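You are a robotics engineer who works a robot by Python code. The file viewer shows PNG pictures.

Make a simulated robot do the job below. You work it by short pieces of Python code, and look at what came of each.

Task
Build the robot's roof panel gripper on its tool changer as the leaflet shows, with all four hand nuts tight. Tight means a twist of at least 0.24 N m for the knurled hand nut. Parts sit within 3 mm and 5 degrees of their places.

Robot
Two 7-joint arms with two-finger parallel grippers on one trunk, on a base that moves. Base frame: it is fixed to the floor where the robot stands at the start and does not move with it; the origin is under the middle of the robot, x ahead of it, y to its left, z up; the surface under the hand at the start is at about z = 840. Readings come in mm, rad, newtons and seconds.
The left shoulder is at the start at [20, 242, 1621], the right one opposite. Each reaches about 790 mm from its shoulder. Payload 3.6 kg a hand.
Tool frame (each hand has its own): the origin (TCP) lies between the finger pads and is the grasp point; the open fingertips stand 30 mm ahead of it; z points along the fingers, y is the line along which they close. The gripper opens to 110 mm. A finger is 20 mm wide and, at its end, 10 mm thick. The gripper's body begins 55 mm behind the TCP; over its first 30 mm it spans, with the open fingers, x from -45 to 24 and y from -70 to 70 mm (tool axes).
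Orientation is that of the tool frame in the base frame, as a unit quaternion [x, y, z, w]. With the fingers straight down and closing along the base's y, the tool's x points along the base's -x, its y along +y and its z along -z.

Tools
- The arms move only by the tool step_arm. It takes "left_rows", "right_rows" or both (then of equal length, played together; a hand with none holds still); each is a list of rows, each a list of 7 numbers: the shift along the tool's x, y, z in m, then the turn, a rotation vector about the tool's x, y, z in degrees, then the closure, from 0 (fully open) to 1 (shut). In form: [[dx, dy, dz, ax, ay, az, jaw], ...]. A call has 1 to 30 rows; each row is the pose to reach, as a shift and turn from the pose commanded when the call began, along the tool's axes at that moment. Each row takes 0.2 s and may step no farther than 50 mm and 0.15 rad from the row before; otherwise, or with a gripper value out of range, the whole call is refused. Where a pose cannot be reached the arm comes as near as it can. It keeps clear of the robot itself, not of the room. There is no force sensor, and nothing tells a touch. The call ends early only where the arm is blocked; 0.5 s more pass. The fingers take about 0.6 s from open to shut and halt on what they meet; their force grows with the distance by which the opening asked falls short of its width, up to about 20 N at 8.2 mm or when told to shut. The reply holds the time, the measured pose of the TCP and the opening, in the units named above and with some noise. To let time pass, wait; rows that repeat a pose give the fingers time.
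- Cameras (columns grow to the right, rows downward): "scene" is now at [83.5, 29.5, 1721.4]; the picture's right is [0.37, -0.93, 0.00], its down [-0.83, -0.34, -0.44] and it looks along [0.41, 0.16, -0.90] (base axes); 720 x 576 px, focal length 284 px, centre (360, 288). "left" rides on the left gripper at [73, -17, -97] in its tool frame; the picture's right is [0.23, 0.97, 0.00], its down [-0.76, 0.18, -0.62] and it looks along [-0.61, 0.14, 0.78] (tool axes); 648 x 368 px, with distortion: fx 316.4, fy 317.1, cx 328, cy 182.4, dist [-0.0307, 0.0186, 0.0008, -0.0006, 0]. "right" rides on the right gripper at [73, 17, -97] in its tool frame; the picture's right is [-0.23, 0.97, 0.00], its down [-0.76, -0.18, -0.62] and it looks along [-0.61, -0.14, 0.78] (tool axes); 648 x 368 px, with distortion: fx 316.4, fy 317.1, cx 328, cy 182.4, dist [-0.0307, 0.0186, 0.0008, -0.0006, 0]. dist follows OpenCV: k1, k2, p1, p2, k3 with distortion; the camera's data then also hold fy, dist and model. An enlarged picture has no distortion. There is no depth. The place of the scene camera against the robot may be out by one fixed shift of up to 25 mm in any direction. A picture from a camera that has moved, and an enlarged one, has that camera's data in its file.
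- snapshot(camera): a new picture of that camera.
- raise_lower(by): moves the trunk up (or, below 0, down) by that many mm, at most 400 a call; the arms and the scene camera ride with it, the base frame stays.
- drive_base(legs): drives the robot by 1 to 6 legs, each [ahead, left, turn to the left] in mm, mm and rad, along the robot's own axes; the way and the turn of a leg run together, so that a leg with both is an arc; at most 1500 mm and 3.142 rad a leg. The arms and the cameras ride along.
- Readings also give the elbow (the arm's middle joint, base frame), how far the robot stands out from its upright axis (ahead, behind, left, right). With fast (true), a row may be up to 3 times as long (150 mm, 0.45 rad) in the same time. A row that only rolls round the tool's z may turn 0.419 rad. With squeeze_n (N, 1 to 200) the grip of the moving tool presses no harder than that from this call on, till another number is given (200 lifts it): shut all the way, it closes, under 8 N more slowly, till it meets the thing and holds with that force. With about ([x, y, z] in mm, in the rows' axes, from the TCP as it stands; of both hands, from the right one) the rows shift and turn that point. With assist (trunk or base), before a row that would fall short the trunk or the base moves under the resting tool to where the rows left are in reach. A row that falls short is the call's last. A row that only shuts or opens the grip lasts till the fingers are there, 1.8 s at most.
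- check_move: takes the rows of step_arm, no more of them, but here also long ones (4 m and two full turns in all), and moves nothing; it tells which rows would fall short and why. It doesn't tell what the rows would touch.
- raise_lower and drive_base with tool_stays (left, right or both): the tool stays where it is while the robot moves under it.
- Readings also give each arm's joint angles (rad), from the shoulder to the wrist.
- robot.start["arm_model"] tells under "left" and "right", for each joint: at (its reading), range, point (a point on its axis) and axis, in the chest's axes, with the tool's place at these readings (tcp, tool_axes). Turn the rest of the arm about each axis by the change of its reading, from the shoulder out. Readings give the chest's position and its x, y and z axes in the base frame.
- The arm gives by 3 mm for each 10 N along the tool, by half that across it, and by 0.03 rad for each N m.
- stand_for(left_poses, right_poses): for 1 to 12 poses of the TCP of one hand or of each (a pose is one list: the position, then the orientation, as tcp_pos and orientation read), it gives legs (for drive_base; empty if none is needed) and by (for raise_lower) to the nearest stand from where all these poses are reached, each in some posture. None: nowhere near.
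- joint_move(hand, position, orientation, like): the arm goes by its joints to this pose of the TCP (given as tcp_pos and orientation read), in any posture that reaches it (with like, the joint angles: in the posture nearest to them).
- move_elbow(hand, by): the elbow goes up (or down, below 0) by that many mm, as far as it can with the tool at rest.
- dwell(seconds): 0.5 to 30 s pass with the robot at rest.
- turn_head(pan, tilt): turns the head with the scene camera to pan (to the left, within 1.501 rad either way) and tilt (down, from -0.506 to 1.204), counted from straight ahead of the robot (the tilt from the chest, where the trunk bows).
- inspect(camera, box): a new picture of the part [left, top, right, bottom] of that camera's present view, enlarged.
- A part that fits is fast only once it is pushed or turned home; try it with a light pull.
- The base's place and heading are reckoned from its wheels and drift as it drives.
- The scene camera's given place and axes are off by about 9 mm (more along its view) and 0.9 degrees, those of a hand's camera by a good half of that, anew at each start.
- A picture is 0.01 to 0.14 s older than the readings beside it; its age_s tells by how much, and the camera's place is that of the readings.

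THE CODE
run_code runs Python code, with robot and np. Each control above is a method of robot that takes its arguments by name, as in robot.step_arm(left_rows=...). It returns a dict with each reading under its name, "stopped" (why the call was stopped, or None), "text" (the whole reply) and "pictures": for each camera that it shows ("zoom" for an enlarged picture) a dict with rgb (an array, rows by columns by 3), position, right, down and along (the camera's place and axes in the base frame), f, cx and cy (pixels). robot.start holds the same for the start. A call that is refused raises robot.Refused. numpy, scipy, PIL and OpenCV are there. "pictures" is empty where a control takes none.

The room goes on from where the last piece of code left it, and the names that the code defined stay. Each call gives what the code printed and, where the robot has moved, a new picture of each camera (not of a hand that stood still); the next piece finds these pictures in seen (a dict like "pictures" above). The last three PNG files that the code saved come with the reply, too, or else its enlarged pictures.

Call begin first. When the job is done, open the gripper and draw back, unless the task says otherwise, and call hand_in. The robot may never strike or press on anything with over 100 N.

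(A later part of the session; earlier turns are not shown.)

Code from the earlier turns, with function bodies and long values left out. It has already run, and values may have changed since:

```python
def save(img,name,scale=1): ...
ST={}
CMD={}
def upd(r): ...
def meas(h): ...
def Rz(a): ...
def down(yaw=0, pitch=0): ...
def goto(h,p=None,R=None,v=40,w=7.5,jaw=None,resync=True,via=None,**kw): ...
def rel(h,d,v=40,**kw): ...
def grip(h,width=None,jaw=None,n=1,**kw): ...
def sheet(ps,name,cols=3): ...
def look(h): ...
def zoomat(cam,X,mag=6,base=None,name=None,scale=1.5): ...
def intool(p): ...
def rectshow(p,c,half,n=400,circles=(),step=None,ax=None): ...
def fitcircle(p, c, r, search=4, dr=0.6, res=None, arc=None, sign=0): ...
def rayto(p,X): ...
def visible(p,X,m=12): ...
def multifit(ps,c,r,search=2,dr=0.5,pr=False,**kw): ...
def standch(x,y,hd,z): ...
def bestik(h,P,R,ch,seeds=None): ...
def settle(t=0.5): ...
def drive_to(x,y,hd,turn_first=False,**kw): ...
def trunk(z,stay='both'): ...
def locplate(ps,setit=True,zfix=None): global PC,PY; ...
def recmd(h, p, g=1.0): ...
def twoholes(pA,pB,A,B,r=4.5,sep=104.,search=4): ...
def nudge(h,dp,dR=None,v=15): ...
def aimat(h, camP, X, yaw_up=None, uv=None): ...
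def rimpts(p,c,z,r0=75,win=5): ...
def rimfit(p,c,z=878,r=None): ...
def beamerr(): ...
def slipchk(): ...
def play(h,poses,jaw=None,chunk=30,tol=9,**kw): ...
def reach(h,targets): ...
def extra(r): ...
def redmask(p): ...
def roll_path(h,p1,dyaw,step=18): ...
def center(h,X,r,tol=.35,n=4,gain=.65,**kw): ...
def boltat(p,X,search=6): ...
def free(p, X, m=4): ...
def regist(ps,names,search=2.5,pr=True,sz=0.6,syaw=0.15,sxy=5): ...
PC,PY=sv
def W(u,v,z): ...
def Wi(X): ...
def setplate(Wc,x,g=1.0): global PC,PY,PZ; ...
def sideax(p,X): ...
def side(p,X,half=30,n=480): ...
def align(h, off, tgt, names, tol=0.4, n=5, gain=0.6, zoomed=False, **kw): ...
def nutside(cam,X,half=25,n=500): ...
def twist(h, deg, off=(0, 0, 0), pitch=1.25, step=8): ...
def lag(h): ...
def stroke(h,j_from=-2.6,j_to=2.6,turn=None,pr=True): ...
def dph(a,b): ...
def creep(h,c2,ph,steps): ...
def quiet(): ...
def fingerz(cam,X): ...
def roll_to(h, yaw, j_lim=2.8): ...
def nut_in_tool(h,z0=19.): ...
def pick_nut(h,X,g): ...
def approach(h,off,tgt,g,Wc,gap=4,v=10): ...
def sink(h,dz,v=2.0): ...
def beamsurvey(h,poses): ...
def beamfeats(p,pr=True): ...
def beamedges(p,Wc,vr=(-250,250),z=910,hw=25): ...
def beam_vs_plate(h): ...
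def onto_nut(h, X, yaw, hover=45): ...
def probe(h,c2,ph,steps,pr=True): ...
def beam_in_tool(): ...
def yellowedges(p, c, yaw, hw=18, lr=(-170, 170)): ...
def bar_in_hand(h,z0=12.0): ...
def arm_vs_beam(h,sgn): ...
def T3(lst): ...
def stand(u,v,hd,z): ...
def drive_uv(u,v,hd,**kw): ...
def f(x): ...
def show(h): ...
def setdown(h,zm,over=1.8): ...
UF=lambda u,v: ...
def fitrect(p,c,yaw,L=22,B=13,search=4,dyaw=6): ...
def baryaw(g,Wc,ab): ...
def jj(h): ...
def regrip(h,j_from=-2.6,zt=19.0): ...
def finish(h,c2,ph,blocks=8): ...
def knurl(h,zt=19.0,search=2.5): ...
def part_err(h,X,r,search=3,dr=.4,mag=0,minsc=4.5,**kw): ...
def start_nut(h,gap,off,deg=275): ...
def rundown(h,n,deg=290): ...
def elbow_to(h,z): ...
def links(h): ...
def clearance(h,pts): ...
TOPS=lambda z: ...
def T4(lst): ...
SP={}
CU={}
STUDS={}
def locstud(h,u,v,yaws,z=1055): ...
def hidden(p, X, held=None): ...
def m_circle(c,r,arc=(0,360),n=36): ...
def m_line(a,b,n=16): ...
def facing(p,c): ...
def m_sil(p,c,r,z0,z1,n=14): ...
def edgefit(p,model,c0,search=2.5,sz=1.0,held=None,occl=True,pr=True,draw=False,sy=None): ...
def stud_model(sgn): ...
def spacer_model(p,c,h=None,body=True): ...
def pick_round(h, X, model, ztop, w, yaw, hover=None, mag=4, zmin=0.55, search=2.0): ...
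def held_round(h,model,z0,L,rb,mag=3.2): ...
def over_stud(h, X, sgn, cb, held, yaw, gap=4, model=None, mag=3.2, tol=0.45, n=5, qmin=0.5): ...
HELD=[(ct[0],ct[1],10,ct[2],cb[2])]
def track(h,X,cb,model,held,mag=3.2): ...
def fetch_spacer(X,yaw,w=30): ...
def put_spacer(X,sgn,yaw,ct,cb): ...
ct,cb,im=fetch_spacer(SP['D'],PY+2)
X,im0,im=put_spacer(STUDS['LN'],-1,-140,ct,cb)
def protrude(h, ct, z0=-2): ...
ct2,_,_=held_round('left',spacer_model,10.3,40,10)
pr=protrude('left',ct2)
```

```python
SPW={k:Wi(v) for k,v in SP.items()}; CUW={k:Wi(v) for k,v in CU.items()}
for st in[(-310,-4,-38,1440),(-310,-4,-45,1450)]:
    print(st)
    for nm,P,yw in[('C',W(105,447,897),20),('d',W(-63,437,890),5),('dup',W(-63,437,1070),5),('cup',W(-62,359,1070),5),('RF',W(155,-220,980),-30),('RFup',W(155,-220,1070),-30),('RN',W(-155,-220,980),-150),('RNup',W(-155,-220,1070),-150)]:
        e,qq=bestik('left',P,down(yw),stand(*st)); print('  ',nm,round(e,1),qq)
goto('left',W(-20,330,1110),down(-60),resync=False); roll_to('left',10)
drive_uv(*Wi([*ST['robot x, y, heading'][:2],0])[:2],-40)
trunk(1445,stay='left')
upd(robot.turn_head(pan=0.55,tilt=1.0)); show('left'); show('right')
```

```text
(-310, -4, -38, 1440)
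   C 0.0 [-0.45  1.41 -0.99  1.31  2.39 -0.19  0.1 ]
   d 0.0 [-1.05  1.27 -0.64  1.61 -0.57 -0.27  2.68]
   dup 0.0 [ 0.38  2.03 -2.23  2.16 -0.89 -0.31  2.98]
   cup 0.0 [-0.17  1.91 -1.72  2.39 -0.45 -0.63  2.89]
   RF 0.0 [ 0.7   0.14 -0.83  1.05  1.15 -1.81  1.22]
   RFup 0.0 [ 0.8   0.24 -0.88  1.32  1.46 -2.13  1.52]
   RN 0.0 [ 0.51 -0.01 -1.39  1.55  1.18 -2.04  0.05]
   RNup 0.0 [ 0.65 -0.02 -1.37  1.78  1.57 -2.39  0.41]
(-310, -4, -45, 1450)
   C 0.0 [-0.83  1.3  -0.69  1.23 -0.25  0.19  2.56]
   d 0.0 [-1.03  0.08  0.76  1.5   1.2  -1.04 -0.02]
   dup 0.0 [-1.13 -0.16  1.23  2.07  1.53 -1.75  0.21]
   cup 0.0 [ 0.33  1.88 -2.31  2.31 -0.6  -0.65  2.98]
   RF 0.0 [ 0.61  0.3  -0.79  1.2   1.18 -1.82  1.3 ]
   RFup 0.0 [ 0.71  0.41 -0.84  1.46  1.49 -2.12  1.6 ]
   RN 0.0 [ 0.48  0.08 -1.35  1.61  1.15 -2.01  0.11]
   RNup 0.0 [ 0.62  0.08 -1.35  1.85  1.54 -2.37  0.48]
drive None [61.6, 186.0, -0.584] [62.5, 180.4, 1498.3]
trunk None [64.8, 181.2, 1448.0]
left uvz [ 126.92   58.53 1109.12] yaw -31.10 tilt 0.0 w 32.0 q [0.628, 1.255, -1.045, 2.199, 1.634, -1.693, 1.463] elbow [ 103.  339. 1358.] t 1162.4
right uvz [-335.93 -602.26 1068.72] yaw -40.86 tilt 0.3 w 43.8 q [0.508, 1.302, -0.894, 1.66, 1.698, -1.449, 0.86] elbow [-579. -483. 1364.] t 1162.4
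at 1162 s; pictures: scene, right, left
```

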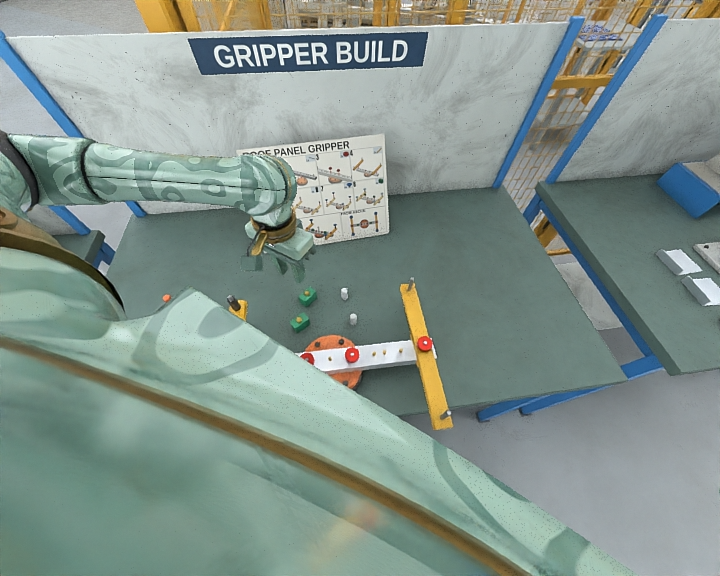

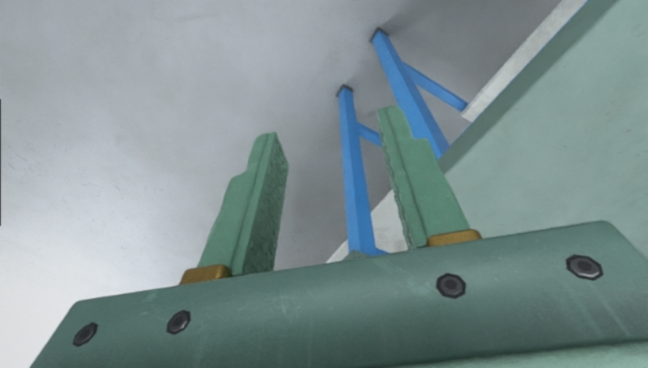

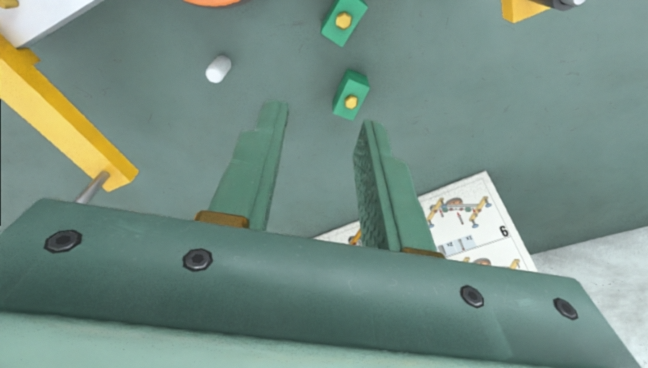

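```python
def seestud(h,X,sgn,yaw,z=1060,search=8,model=None):
    goto(h,[X[0],X[1],z],down(yaw),resync=False); settle(); show(h)
    g=zoomat(h,X-[0,0,20],4); c,r,sc=fitcircle(g,X,3.8,search,.3); print('tip',c,r,sc)
    c,q_,im=edgefit(g,model or stud_model(sgn),c,sz=1.5,draw=True); print(Wi(c)); return c,im
STUDS['RF'],im1=seestud('left',W(154,-220,982.3),1,-30)
print(reach('left',[(W(-155,-220,1060),down(-140))]))
STUDS['RN'],im2=seestud('left',W(-156,-220,982.3),-1,-140)
sheet([im1,im2],'a.png',2); print(clearance('left',TOPS(1010)))
```

```text
left uvz [ 153.09 -219.55 1060.92] yaw -30.13 tilt 0.2 w 32.0 q [0.958, 0.314, -1.155, 1.223, 1.543, -1.857, 1.445] elbow [  99.   62. 1277.] t 1165.2
tip [545.38  13.67 981.78] 3.8 14.792427367246177
edgefit [545.43  13.69 980.91] inliers 80/102 med 0.047
[ 155.99 -217.7   981.44]
every row is in reach
left uvz [-156.19 -221.58 1060.42] yaw -140.12 tilt 0.2 w 32.0 q [0.834, 0.019, -1.527, 1.73, 1.545, -2.098, 0.501] elbow [  22.    5. 1235.] t 1169.2
tip [237.38 -14.76 981.78] 4.111111111111112 7.0636412189760955
edgefit [237.47 -15.45 979.93] inliers 80/101 med 0.041
[-153.34 -219.68  980.45]
239.78306509467419
at 1169 s; pictures: scene, left, a.png
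```

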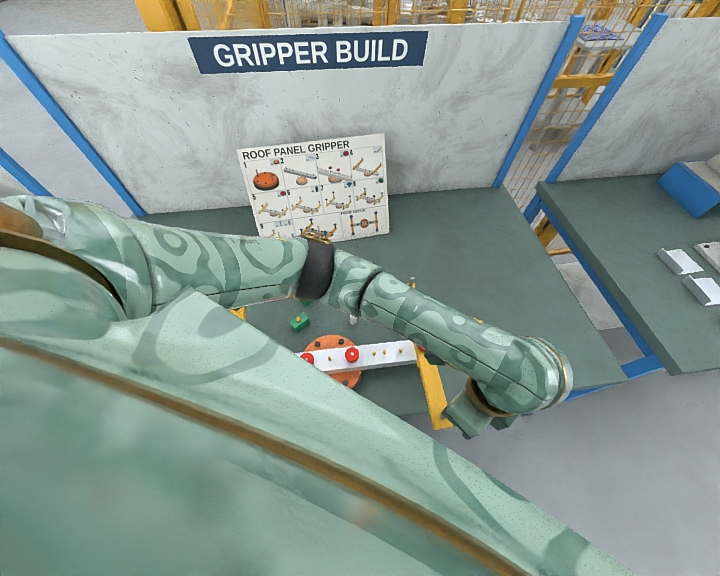

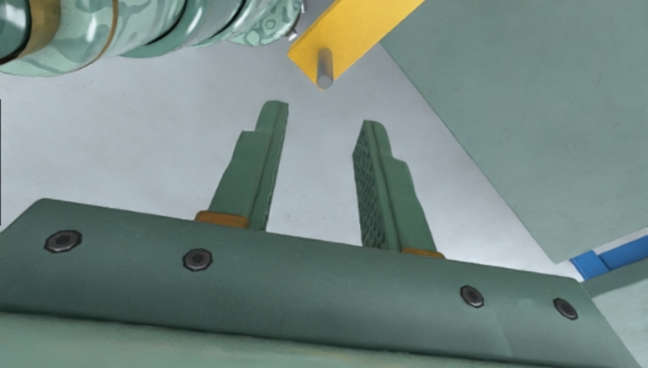

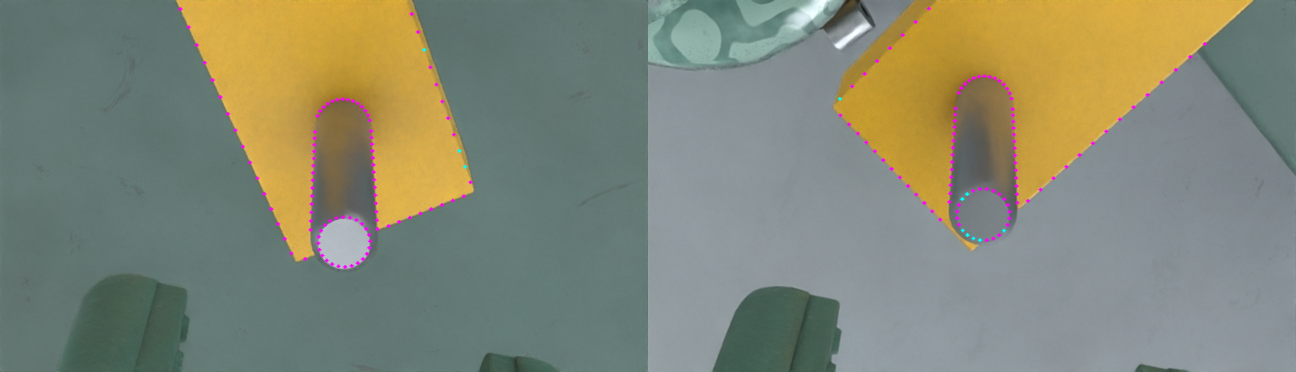

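```python
def put_spacer(X,sgn,yaw,ct,cb):
    h='left'; held=[(ct[0],ct[1],10,ct[2],cb[2])]
    X,e,im0=over_stud(h,X,sgn,cb,held,yaw); gap=-e[2]; show(h); assert np.linalg.norm(e[:2])<1
    d=sink(h,gap+8); assert d>gap+5.5
    d=sink(h,40,4); assert d>37
    pr=protrude(h,ct,2)
    d=sink(h,12-pr+2.5,1.5); pr=protrude(h,ct); assert pr>11
    im=look(h)['rgb']
    rel(h,[0,0,1.5],v=1); grip(h,32); rel(h,[0,0,85],v=18)
    return X,im0,im
tg=[(W(60,-50,1075),down(-50)),(W(100,250,1075),down(0)),(W(97,384,1040),down(PY+15)),(W(97,384,897),down(PY+15))]; print(reach('left',tg))
goto('left',*tg[1],resync=False,via=tg[:1]); show('left')
ct,cb,im=fetch_spacer(W(*SPW['B'])+[1,2,-.5],PY+15); show('left'); save(im,'a.png')
```

```text
every row is in reach
left uvz [  99.8   249.65 1076.12] yaw 0.11 tilt 0.1 w 32.0 q [0.389, 1.824, -1.344, 2.251, 1.264, -0.815, 1.51] elbow [  42.  416. 1495.] t 1174.6
edgefit [433.47 609.64 886.87] inliers 99/120 med 0.044
edgefit [433.85 609.   884.88] inliers 113/120 med 0.037
in tool [-0.77  0.29 36.93]
edgefit [433.44 609.45 886.69] inliers 113/120 med 0.030
in tool [ 0.31  0.75 36.66]
edgefit [433.14 609.62 887.32] inliers 106/111 med 0.033
in tool [-0.22  0.15 11.64]
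edgefit [-0.07 -0.01 11.51] inliers 77/81 med 0.040
top [-0.07 -0.01 11.51] bottom [-0.05  0.01 51.51] sc 11.6 w 18.7
left uvz [  98.54  385.59 1069.52] yaw 19.92 tilt 0.3 w 18.7 q [0.255, 1.97, -1.555, 1.995, 1.546, -0.297, 1.117] elbow [  26.  417. 1539.] t 1188.9
at 1189 s; pictures: scene, left, a.png
```

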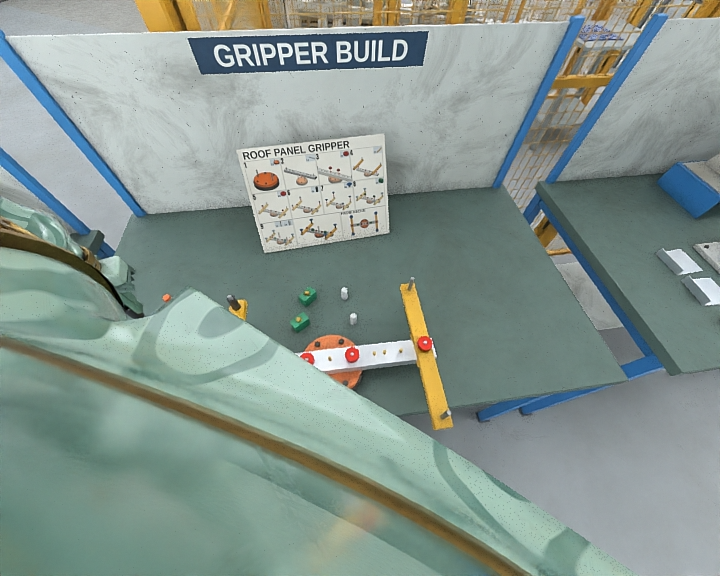

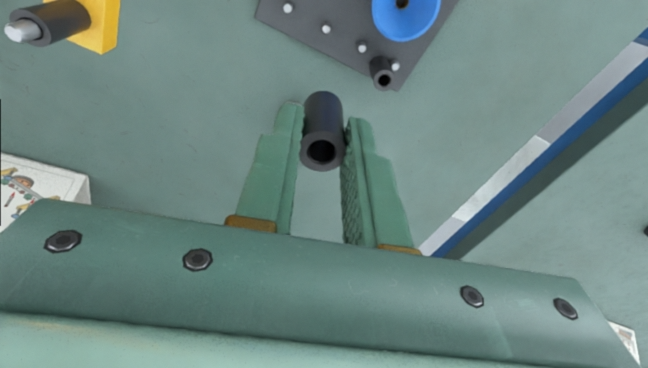

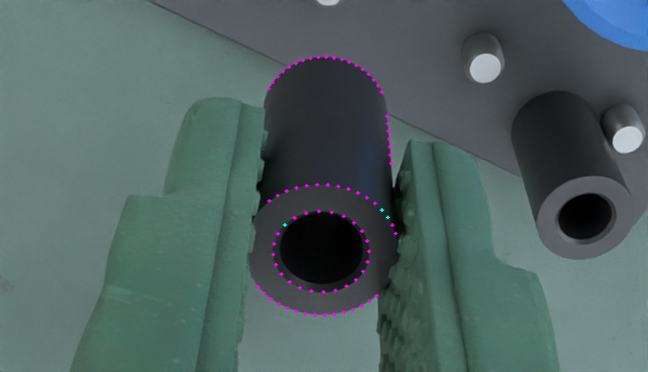

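```python
goto('left',W(120,-100,1075),down(-30),resync=False,via=[(W(90,230,1078),down(0))],v=35)
X,im0,im=put_spacer(STUDS['RF'],1,-30,ct,cb); STUDS['RF']=X
goto('left',W(100,250,1075),down(0),resync=False,via=[(W(110,-50,1075),down(-30))])
ct,cb,im2=fetch_spacer(W(*SPW['C'])+[0,2,0],PY+15); show('left'); sheet([im0,im,im2],'a.png',2)
```

```text
edgefit [545.74  13.44 980.98] inliers 92/100 med 0.051
edgefit [545.98  13.95 982.61] inliers 54/67 med 0.049
  err [ 0.5   2.18 -4.5 ] tilt [ 1.57 -0.31]
edgefit [545.42  13.99 980.83] inliers 56/66 med 0.048
  err [ 0.09  0.45 -4.03] tilt [1.05 0.3 ]
edgefit [545.4   14.08 980.98] inliers 61/66 med 0.056
  err [ 0.12  0.62 -3.92] tilt [1.06 0.24]
edgefit [546.46  12.9  980.79] inliers 62/65 med 0.049
  err [ 0.91 -0.22 -4.71] tilt [0.85 0.  ]
edgefit [545.25  13.62 981.66] inliers 66/68 med 0.044
  err [-0.44 -0.79 -5.11] tilt [1.67 0.12]
left uvz [ 156.24 -216.81 1038.72] yaw -29.91 tilt 0.1 w 18.7 q [0.946, 0.307, -1.183, 1.173, 1.506, -1.78, 1.393] elbow [  98.   64. 1272.] t 1201.5
asked 13.1 got 13.1 cmd-meas [-1.19  1.61 -0.98]
asked 40.0 got 40.3 cmd-meas [-0.39  1.31 -0.68]
  tip in tool [-0.07 -0.46  3.32] r 3.81 sc 13.2 stands out 8.2
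asked 6.3 got 3.3 cmd-meas [-0.39  0.91 -3.7 ]
  tip in tool [-0.07 -0.4  -0.57] r 3.77 sc 12.1 stands out 12.1
edgefit [435.62 673.61 885.89] inliers 102/120 med 0.040
edgefit [434.92 673.55 885.9 ] inliers 106/120 med 0.035
in tool [-0.03  0.35 35.08]
edgefit [436.28 674.19 886.49] inliers 107/120 med 0.040
in tool [ 1.52  0.35 11.83]
edgefit [ 1.5   0.01 11.51] inliers 74/84 med 0.035
top [ 1.5   0.01 11.51] bottom [ 1.5  -0.05 51.51] sc 12.9 w 18.9
left uvz [ 105.05  450.26 1066.92] yaw 19.92 tilt 0.2 w 18.9 q [0.188, 1.969, -1.621, 1.799, 2.548, -0.244, 0.049] elbow [  30.  413. 1535.] t 1229.5
at 1229 s; pictures: scene, left, a.png
```

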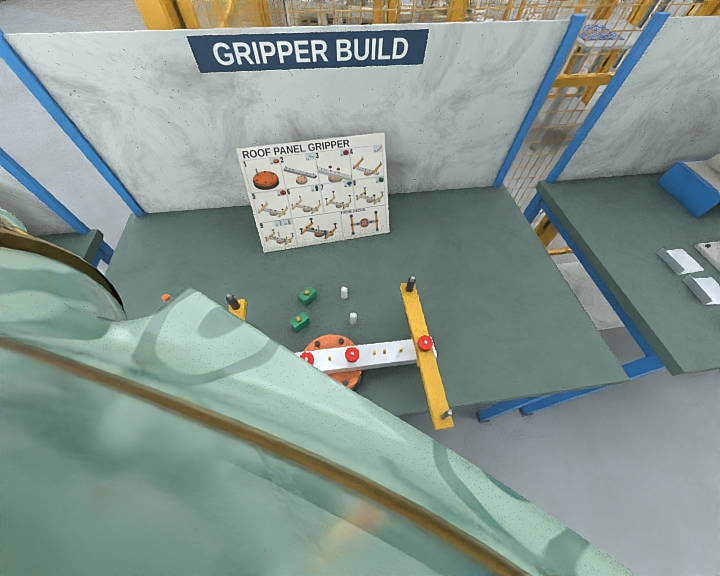

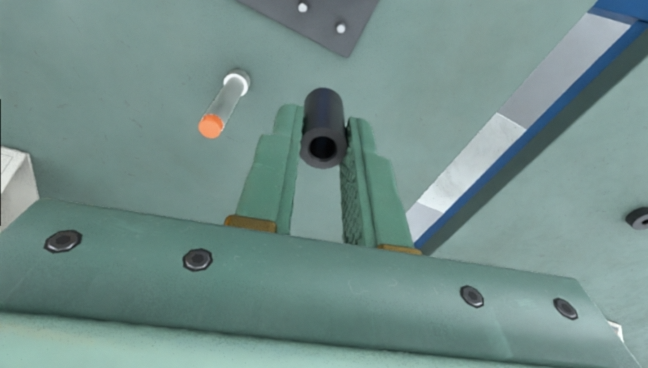

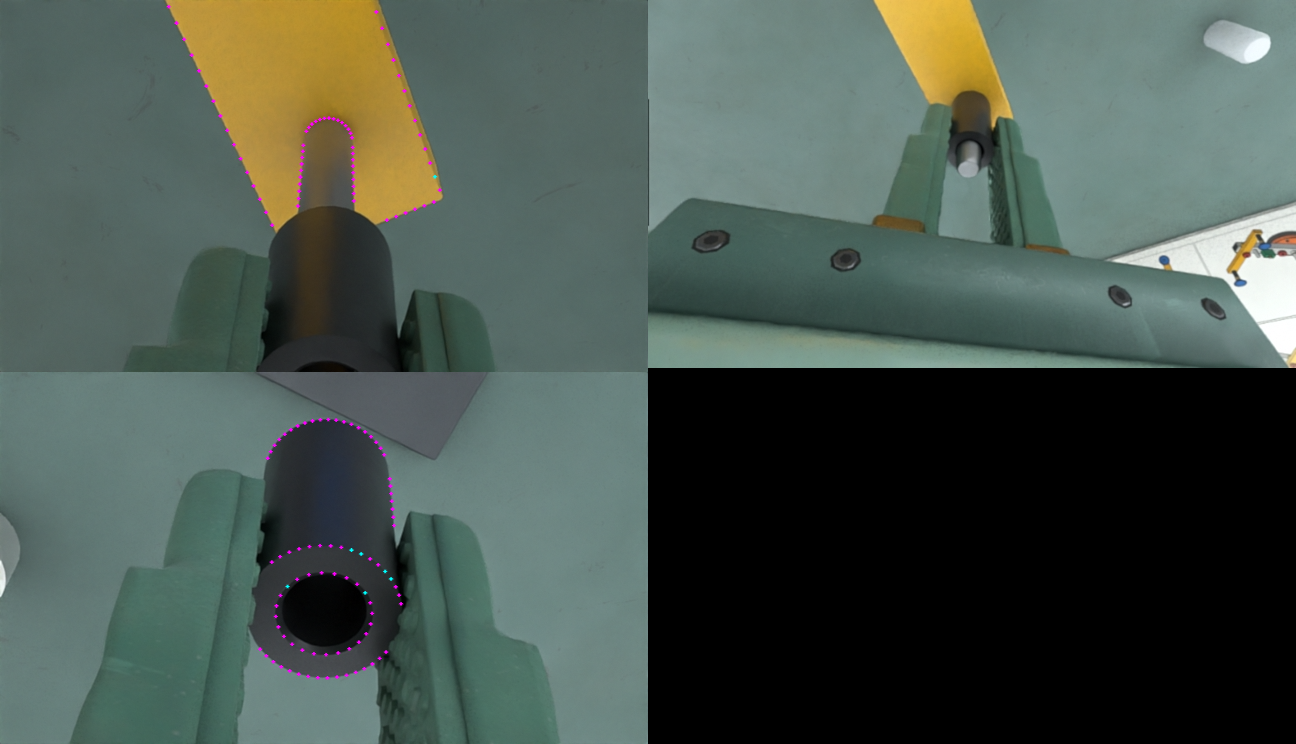

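```python
tg=[(W(90,230,1078),down(0)),(W(40,-60,1078),down(-70)),(W(-153,-220,1072),down(-140))]; print(reach('left',tg))
goto('left',*tg[2],resync=False,via=tg[:2],v=35)
X,im0,im=put_spacer(STUDS['RN'],-1,-140,ct,cb); STUDS['RN']=X
goto('left',W(100,250,1075),down(0),resync=False,via=[(W(40,-60,1078),down(-70))]); grip('left',80)
CB=W(*CUW['b'])+[0,2,0]
goto('left',np.r_[CB[:2],975],down(PY+15),resync=False,via=[(np.r_[CB[:2],1050],down(PY+15))]); settle(); show('left')
cz=zoomat('left',CB-[0,0,10],3); sheet([im0,im,cz['rgb'],rectshow(cz,CB,35,372)],'a.png',2)
```

```text
every row is in reach
edgefit [237.14 -15.32 980.25] inliers 85/94 med 0.036
edgefit [236.67 -15.91 981.21] inliers 62/67 med 0.062
  err [-0.3   0.72 -4.27] tilt [3.49 1.17]
edgefit [236.03 -14.96 980.76] inliers 61/64 med 0.043
  err [-0.53  0.07 -3.89] tilt [3.24 1.31]
edgefit [236.49 -15.13 981.19] inliers 62/68 med 0.034
  err [ 0.18 -0.14 -4.21] tilt [3.49 1.68]
left uvz [-155.72 -219.72 1037.72] yaw -139.65 tilt 0.2 w 18.9 q [0.764, 0.021, -1.503, 1.684, 1.461, -2.08, 0.438] elbow [  11.   12. 1216.] t 1242.5
asked 12.2 got 12.9 cmd-meas [-3.76  1.09  0.76]
asked 40.0 got 41.8 cmd-meas [-3.26  0.39  2.56]
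  tip in tool [ 1.5  -0.15  2.33] r 3.81 sc 8.3 stands out 9.2
asked 5.3 got 1.2 cmd-meas [-2.46  0.99 -1.56]
  tip in tool [1.5  0.17 0.57] r 3.81 sc 8.9 stands out 10.9
Traceback (most recent call last):
  File "code140", line 4, in <module>
    X,im0,im=put_spacer(STUDS['RN'],-1,-140,ct,cb); STUDS['RN']=X
             ~~~~~~~~~~^^^^^^^^^^^^^^^^^^^^^^^^^^^
  File "code138", line 8, in put_spacer
    d=sink(h,12-pr+2.5,1.5); pr=protrude(h,ct); assert pr>11
                                                       ^^^^^
AssertionError
at 1250 s; pictures: scene, left, 1847_zoom.png, 1852_zoom.png, 1855_zoom.png
```

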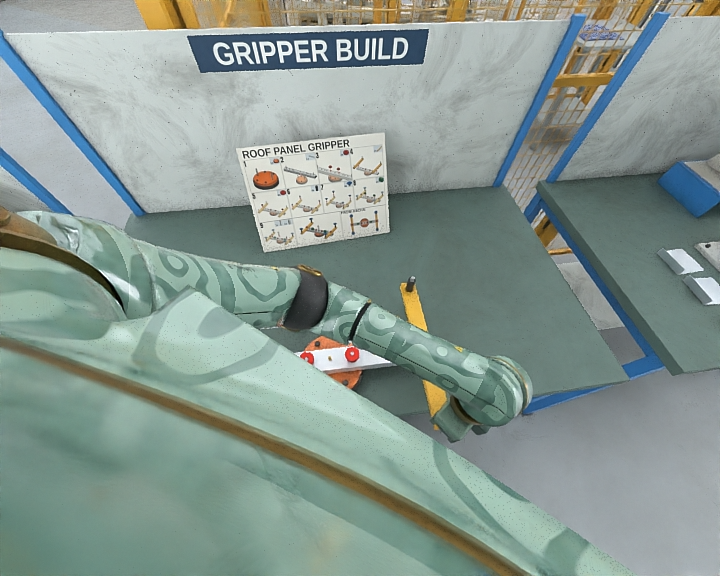

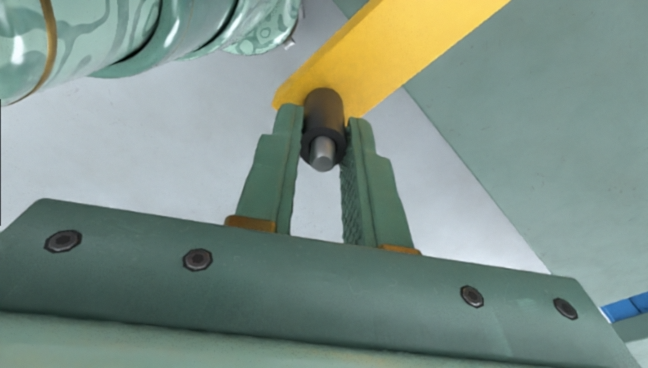

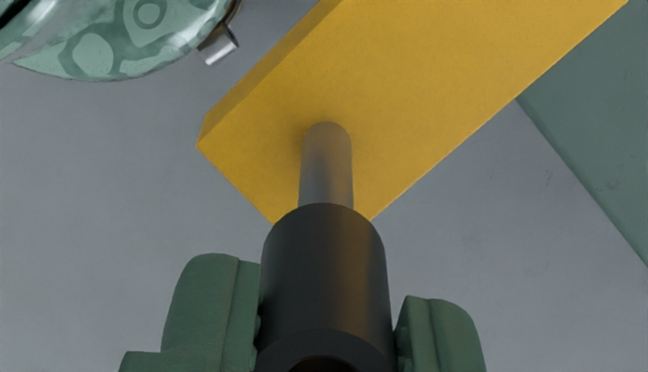

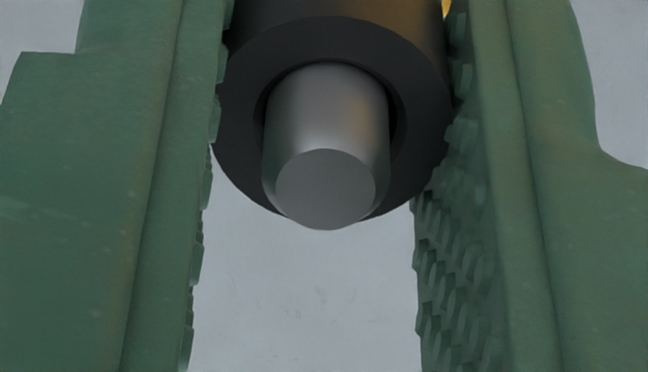

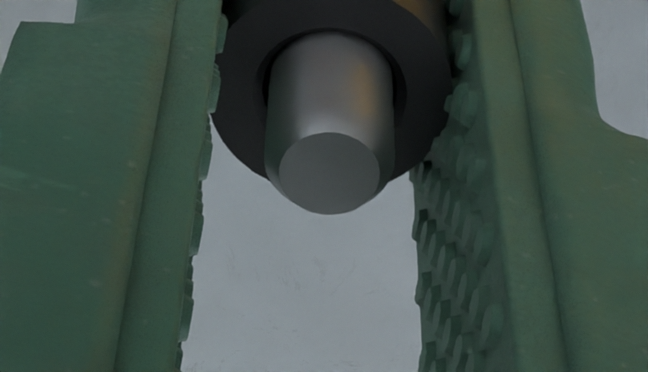

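```python
import inspect as _I
show('left')
```

```text
left uvz [-155.76 -221.22  981.82] yaw -139.65 tilt 0.2 w 18.9 q [0.686, 0.009, -1.532, 1.529, 1.278, -1.894, 0.264] elbow [  -6.   25. 1201.] t 1249.6
at 1250 s; pictures: none, as the robot has not moved
```

```python
ct,cb,im=held_round('left',spacer_model,11.5,40,10)
protrude('left',ct)
save(im,'a.png')
```

```text
edgefit [ 1.76 -0.04 11.36] inliers 57/84 med 0.044
top [ 1.76 -0.04 11.36] bottom [ 1.76 -0.12 51.36] sc 11.3 w 18.9
  tip in tool [1.76 0.13 0.18] r 3.82 sc 9.0 stands out 11.2
at 1250 s; pictures: a.png
```

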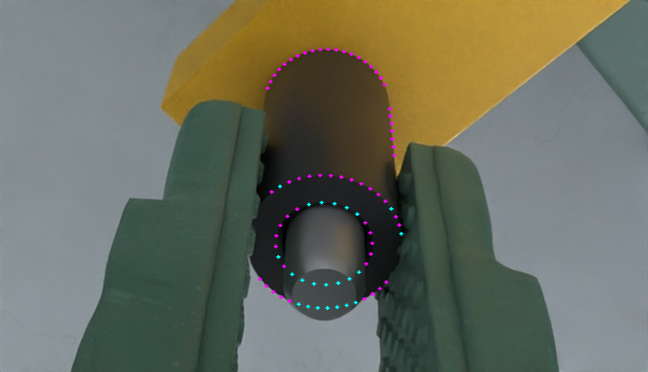

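```python
rel('left',[0,0,3],v=1); grip('left',32); rel('left',[0,0,85],v=18); settle()
g=zoomat('left',STUDS['RN']-[0,0,20],4)
c,r,sc=fitcircle(g,STUDS['RN'],3.8,5,.3); print(c,r,sc,Wi(c))
c2,q_,im=edgefit(g,spacer_model,c-[0,0,12],search=2.5,sz=1.5,draw=True); print(Wi(c2))
save(im,'a.png')
```

```text
[235.89 -15.98 979.93] 4.0777777777777775 7.125108132987208 [-154.96 -220.06  980.45]
edgefit [236.09 -14.9  969.75] inliers 101/120 med 0.031
[-154.67 -219.01  970.27]
at 1253 s; pictures: scene, left, a.png
```

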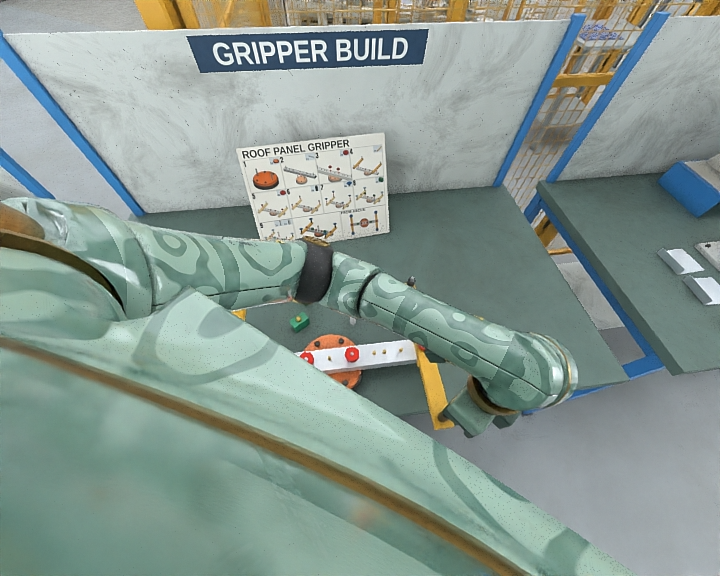

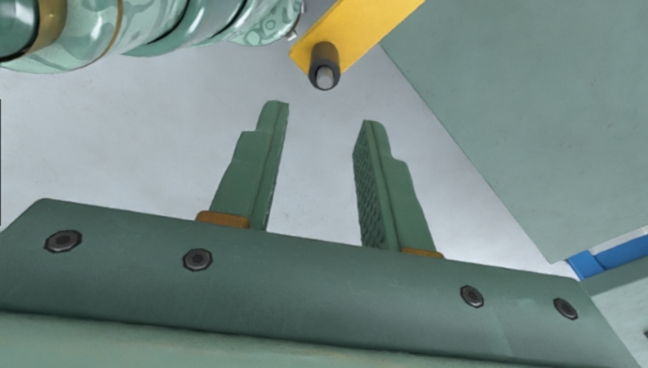

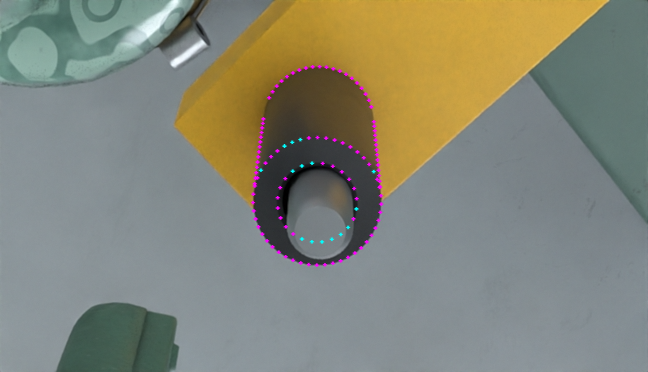

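```python
STUDS['RN']=np.array([235.9,-15.9,981.])
print(CUW, STUDS)
print(reach('left',[(W(40,-60,1080),down(-60)),(W(90,230,1080),down(-10)),(W(16,360,1040),down(20))]))
```

```text
{'a': array([ 15.97, 359.83, 879.15]), 'b': array([ 46.9 , 430.68, 879.06]), 'c': array([-61.73, 359.13, 879.15]), 'd': array([-62.74, 436.56, 879.15])} {'LF': array([504.83, 450.27, 981.69]), 'LN': array([195.82, 421.87, 981.58]), 'RF': array([545.25,  13.62, 981.66]), 'RN': array([235.9, -15.9, 981. ])}
every row is in reach
at 1253 s; pictures: scene
```

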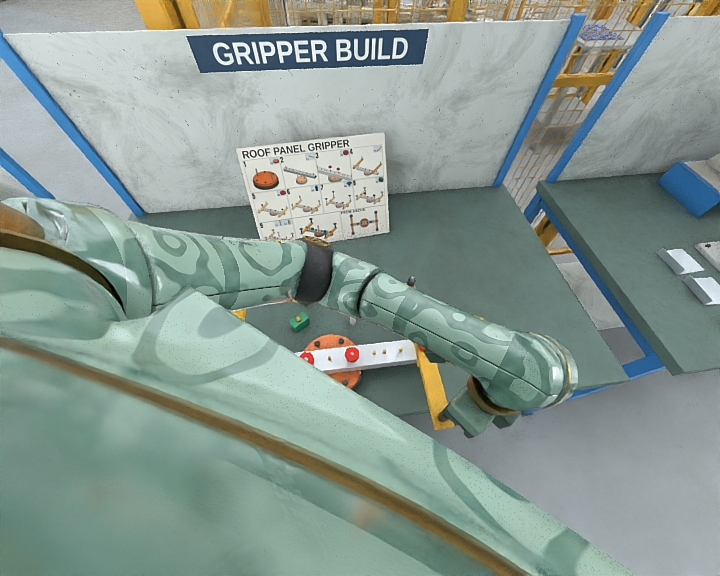

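```python
h='left'
goto(h,W(40,-60,1080),down(-60),resync=False); show(h)
goto(h,W(90,230,1080),down(-10),resync=False); show(h)
goto(h,W(16,360,1030),down(20),resync=False); grip(h,75); settle(); show(h)
g=look(h); A=W(*CUW['a'])+[0,2,0]
z=zoomat(h,A-[0,0,15],3); save(z['rgb'],'a.png',1.5)
```

```text
left uvz [  40.96  -60.08 1079.62] yaw -59.59 tilt 0.2 w 31.6 q [0.768, 0.792, -1.251, 2.145, 1.604, -1.981, 1.443] elbow [ 118.  217. 1276.] t 1256.0
left uvz [  91.34  227.71 1080.42] yaw -9.98 tilt 0.2 w 31.6 q [0.36, 1.808, -1.271, 2.318, 1.253, -0.897, 1.443] elbow [  47.  413. 1487.] t 1258.4
left uvz [  16.27  358.81 1029.52] yaw 20.15 tilt 0.3 w 75.5 q [0.494, 1.881, -1.932, 2.164, 0.503, -0.394, 2.119] elbow [  16.  431. 1502.] t 1261.7
at 1262 s; pictures: scene, left, a.png
```

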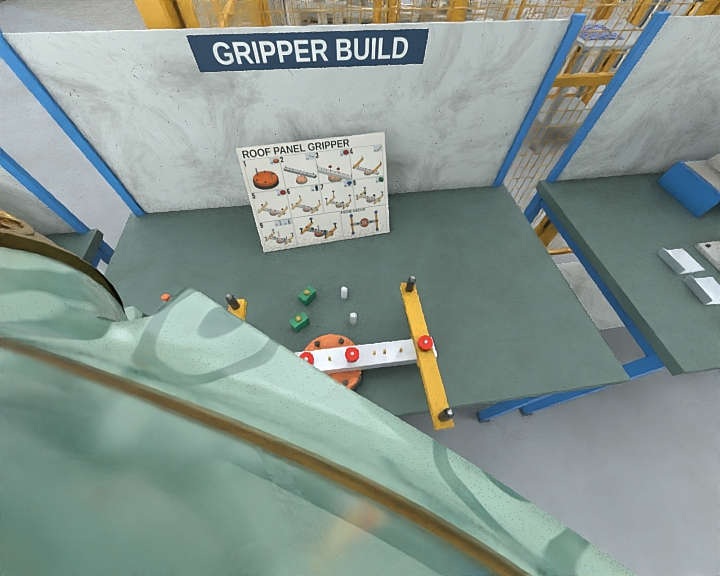

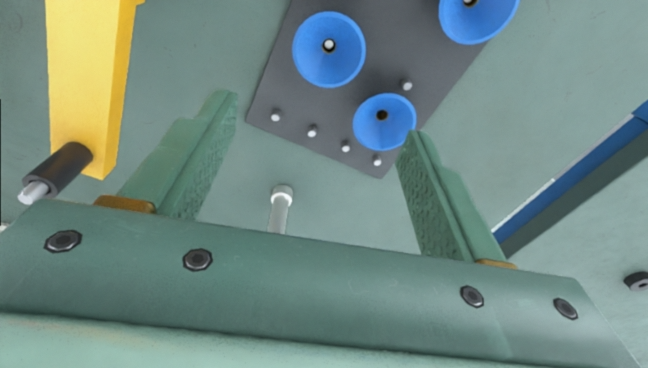

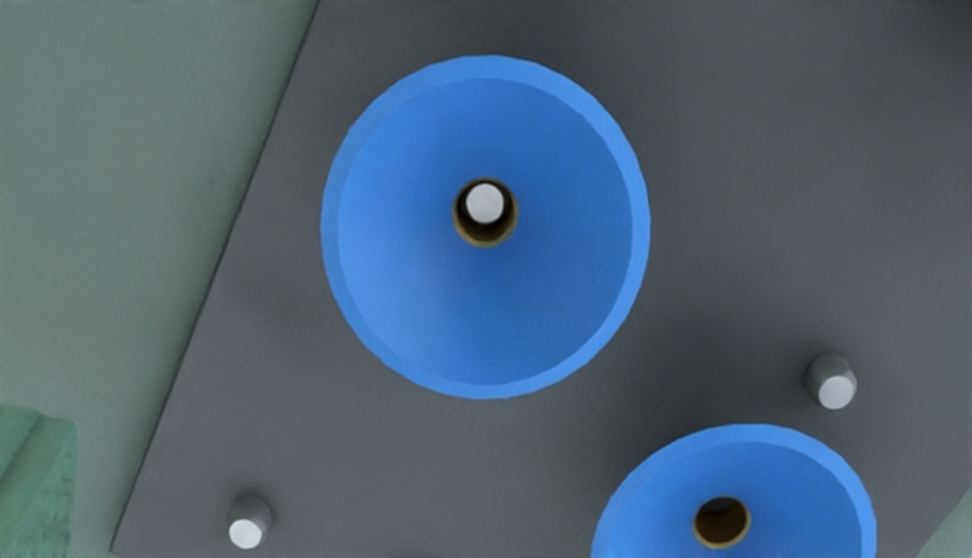

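```python
h='left'
ps=[z]
c,r,sc=fitcircle(z,A,28,4,1); print(c,r,sc)
ci,ri,sc=fitcircle(z,c,25.3,1,1); print(ci,ri,sc)
goto(h,[c[0],c[1],935],down(20),resync=False,v=25); settle(); show(h)
z2=zoomat(h,c-[0,0,10],2.5); ps.append(z2)
c2,r2,sc=fitcircle(z2,c,28,4,1); print(c2,r2,sc)
ci,ri,sc=fitcircle(z2,c2,25.3,1,1); print(ci,ri,sc)
X=multifit(ps,c,28,3,.6,pr=True)
for p in ps:
    for zz in (861,863,865,867):
        print(zz,fitcircle(p,[X[0],X[1],zz],5.8,3,1))
save(z2['rgb'],'a.png',1.5)
```

```text
[353.48 577.97 878.63] 27.795555555555556 16.68998025428079
[353.73 578.05 878.63] 24.873333333333335 8.41625045017765
left uvz [ 16.31 360.41 934.82] yaw 20.15 tilt 0.3 w 75.5 q [0.654, 1.55, -2.217, 1.873, 0.068, -0.37, 2.639] elbow [  56.  406. 1406.] t 1263.7
[353.94 578.17 878.63] 27.744444444444444 15.794302756039384
[354.36 578.39 878.63] 24.873333333333335 9.032262722086429
fit [352.76 577.47 881.59] r 27.338 n 2 2 res 0.03352127538947966
861 (array([353.58, 578.  , 861.  ]), np.float64(5.180592592592592), 9.522197705933085)
863 (array([353.13, 577.7 , 863.  ]), np.float64(5.1638518518518515), 9.55037836803334)
865 (array([352.68, 577.4 , 865.  ]), np.float64(5.11362962962963), 9.575873120958029)
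867 (array([352.22, 577.12, 867.  ]), np.float64(5.080148148148148), 9.611205843485983)
861 (array([354.22, 578.32, 861.  ]), np.float64(5.230814814814814), 9.231121938412977)
863 (array([353.51, 577.89, 863.  ]), np.float64(5.180592592592592), 9.266924292319372)
865 (array([352.81, 577.45, 865.  ]), np.float64(5.11362962962963), 9.300161223491772)
867 (array([352.11, 577.  , 867.  ]), np.float64(5.063407407407408), 9.33823808036243)
at 1264 s; pictures: scene, left, a.png
```

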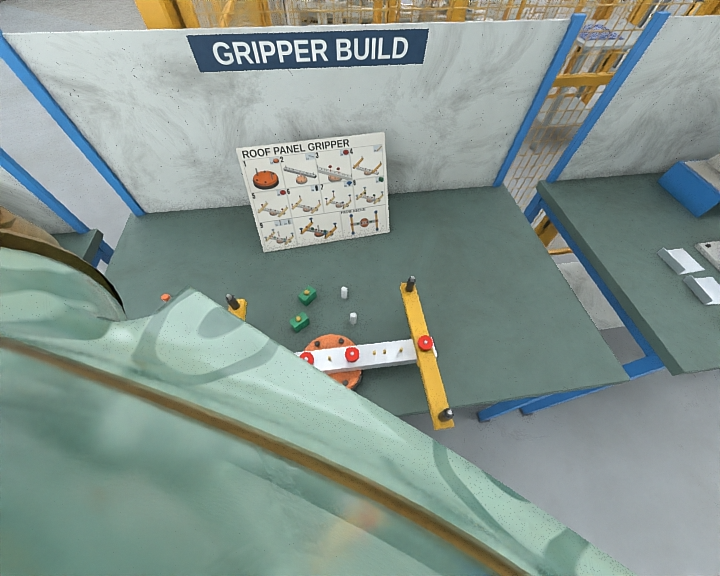

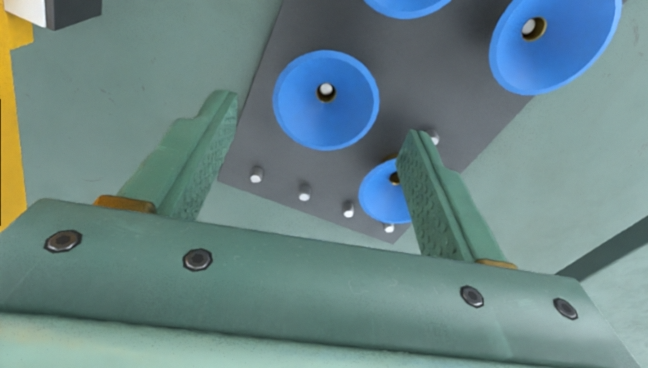

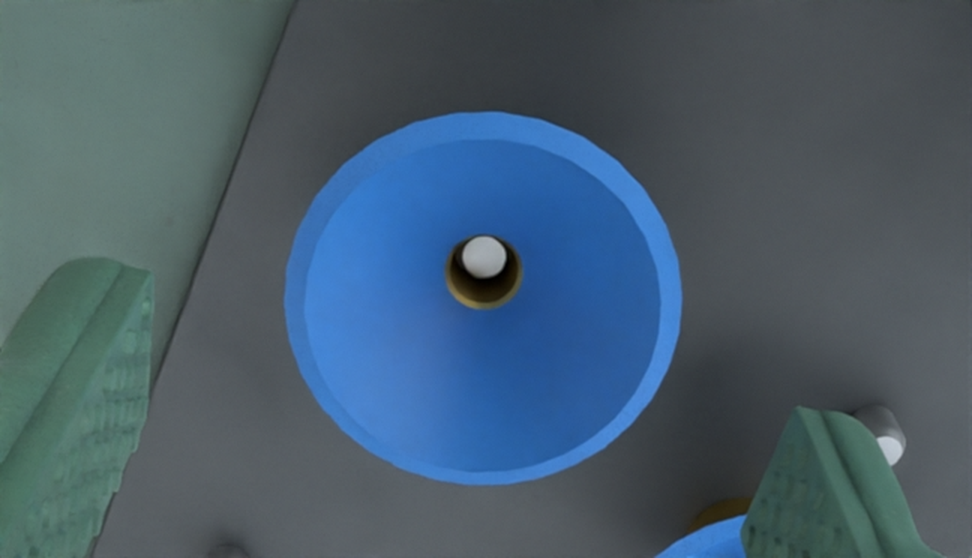

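```python
h='left'
grip(h,30); settle()
B=W(*CUW['b'])+[0,2,0]
z3=zoomat(h,B-[0,0,15],4)
D=W(*CUW['d'])+[0,2,0]
z4=zoomat(h,D-[0,0,15],3)
sheet([z3,z4],'a.png',2)
```

```text
at 1265 s; pictures: scene, left, a.png
```

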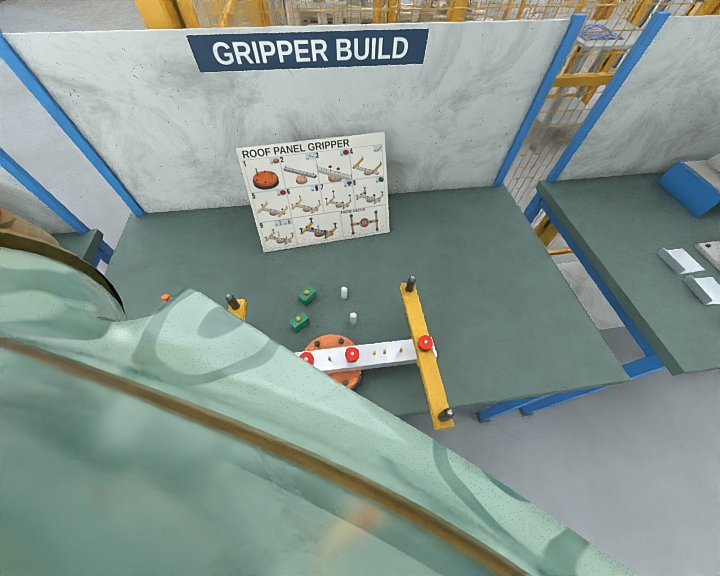

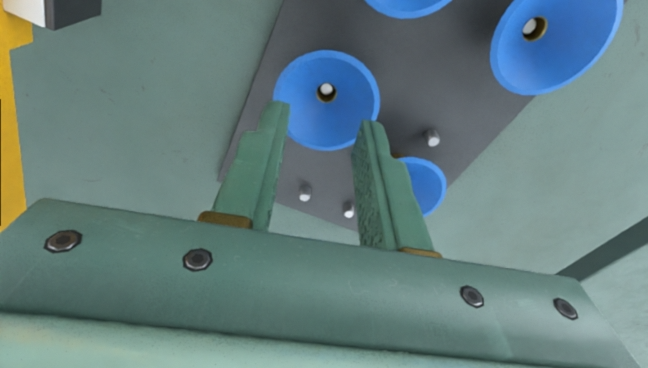

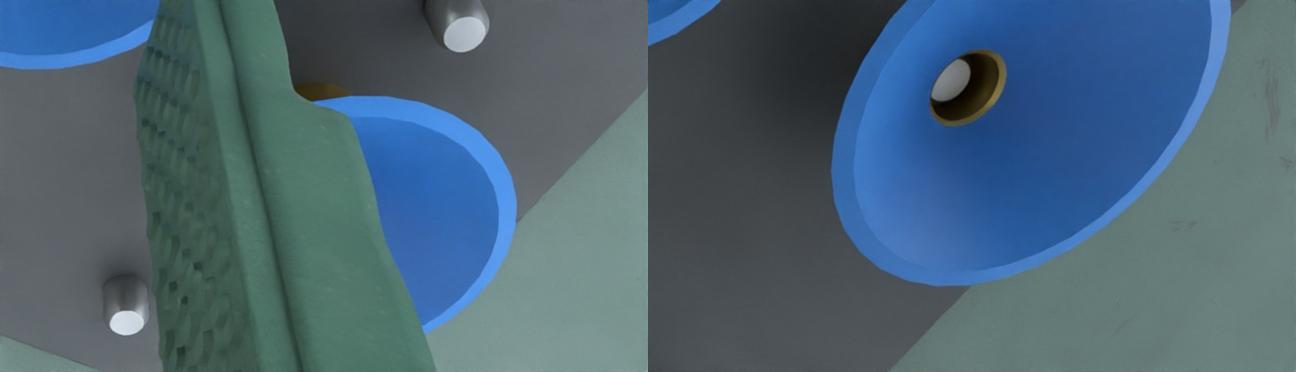

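```python
h='left'
grip(h,105); settle()
z3=zoomat(h,B-[0,0,18],5)
z4=zoomat(h,[X[0],X[1],862],6)
sheet([z3,z4],'a.png',2)
save(side(z4,np.array([X[0],X[1],863]),12,600),'b.png')
```

```text
at 1266 s; pictures: scene, left, a.png, b.png
```

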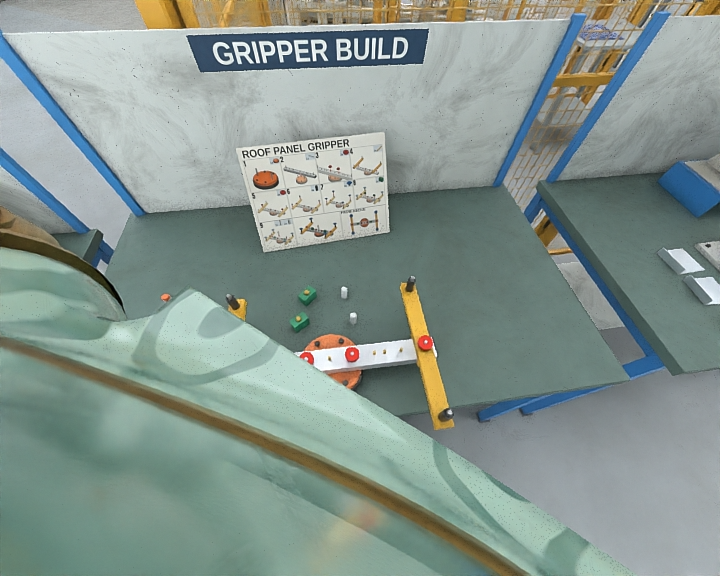

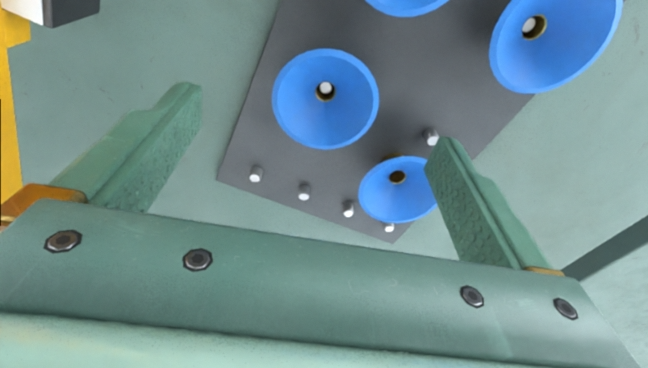

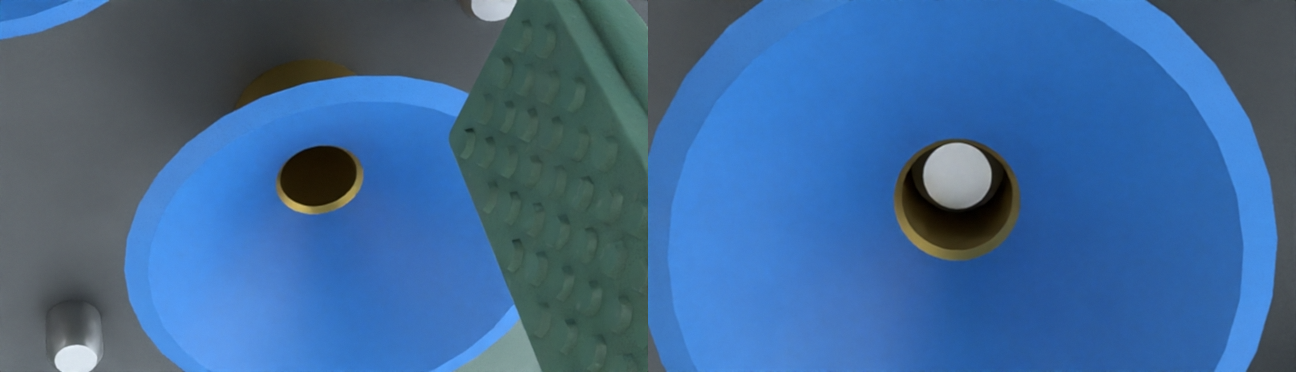

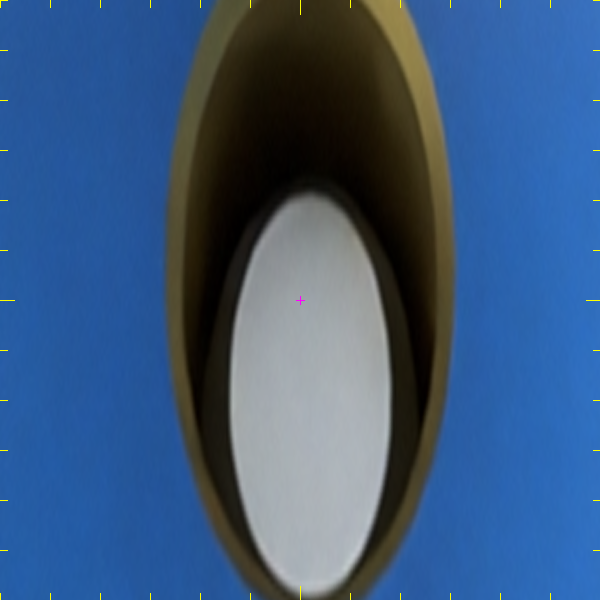

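```python
h='left'
grip(h,100)
ex=Rz(20)@[1,0,0]
for d in (-48,30):
    goto(h,np.r_[X[:2],940]+ex*d,down(20),resync=False,v=20); settle()
    ps.append(zoomat(h,[X[0],X[1],870],2.5))
goto(h,np.r_[X[:2],935],down(20),resync=False,v=20); settle(); show(h)
for nm,r0,z0,dr in (('outer',27.7,879,.6),('inner',24.9,880,.6),('bore',5.15,863,.25),('chamfer',5.85,864,.25)):
    print(nm,end=' '); multifit(ps,[X[0],X[1],z0],r0,1.5,dr,pr=True)
sheet(ps[2:],'a.png',2)
```

```text
left uvz [ 15.89 359.05 937.02] yaw 20.15 tilt 0.3 w 99.4 q [0.606, 1.553, -2.164, 1.876, 0.077, -0.368, 2.627] elbow [  55.  410. 1409.] t 1272.4
outer fit [353.31 577.3  879.81] r 27.56088888888889 n 4 4 res 0.5050633357312351
inner fit [353.33 577.25 880.85] r 24.56222222222222 n 4 4 res 0.503566093705718
bore fit [353.29 577.26 863.1 ] r 5.163333333333334 n 4 4 res 0.5262978834135341
chamfer fit [353.34 577.29 864.21] r 5.829777777777777 n 4 4 res 0.5466833452475435
at 1272 s; pictures: scene, left, a.png
```

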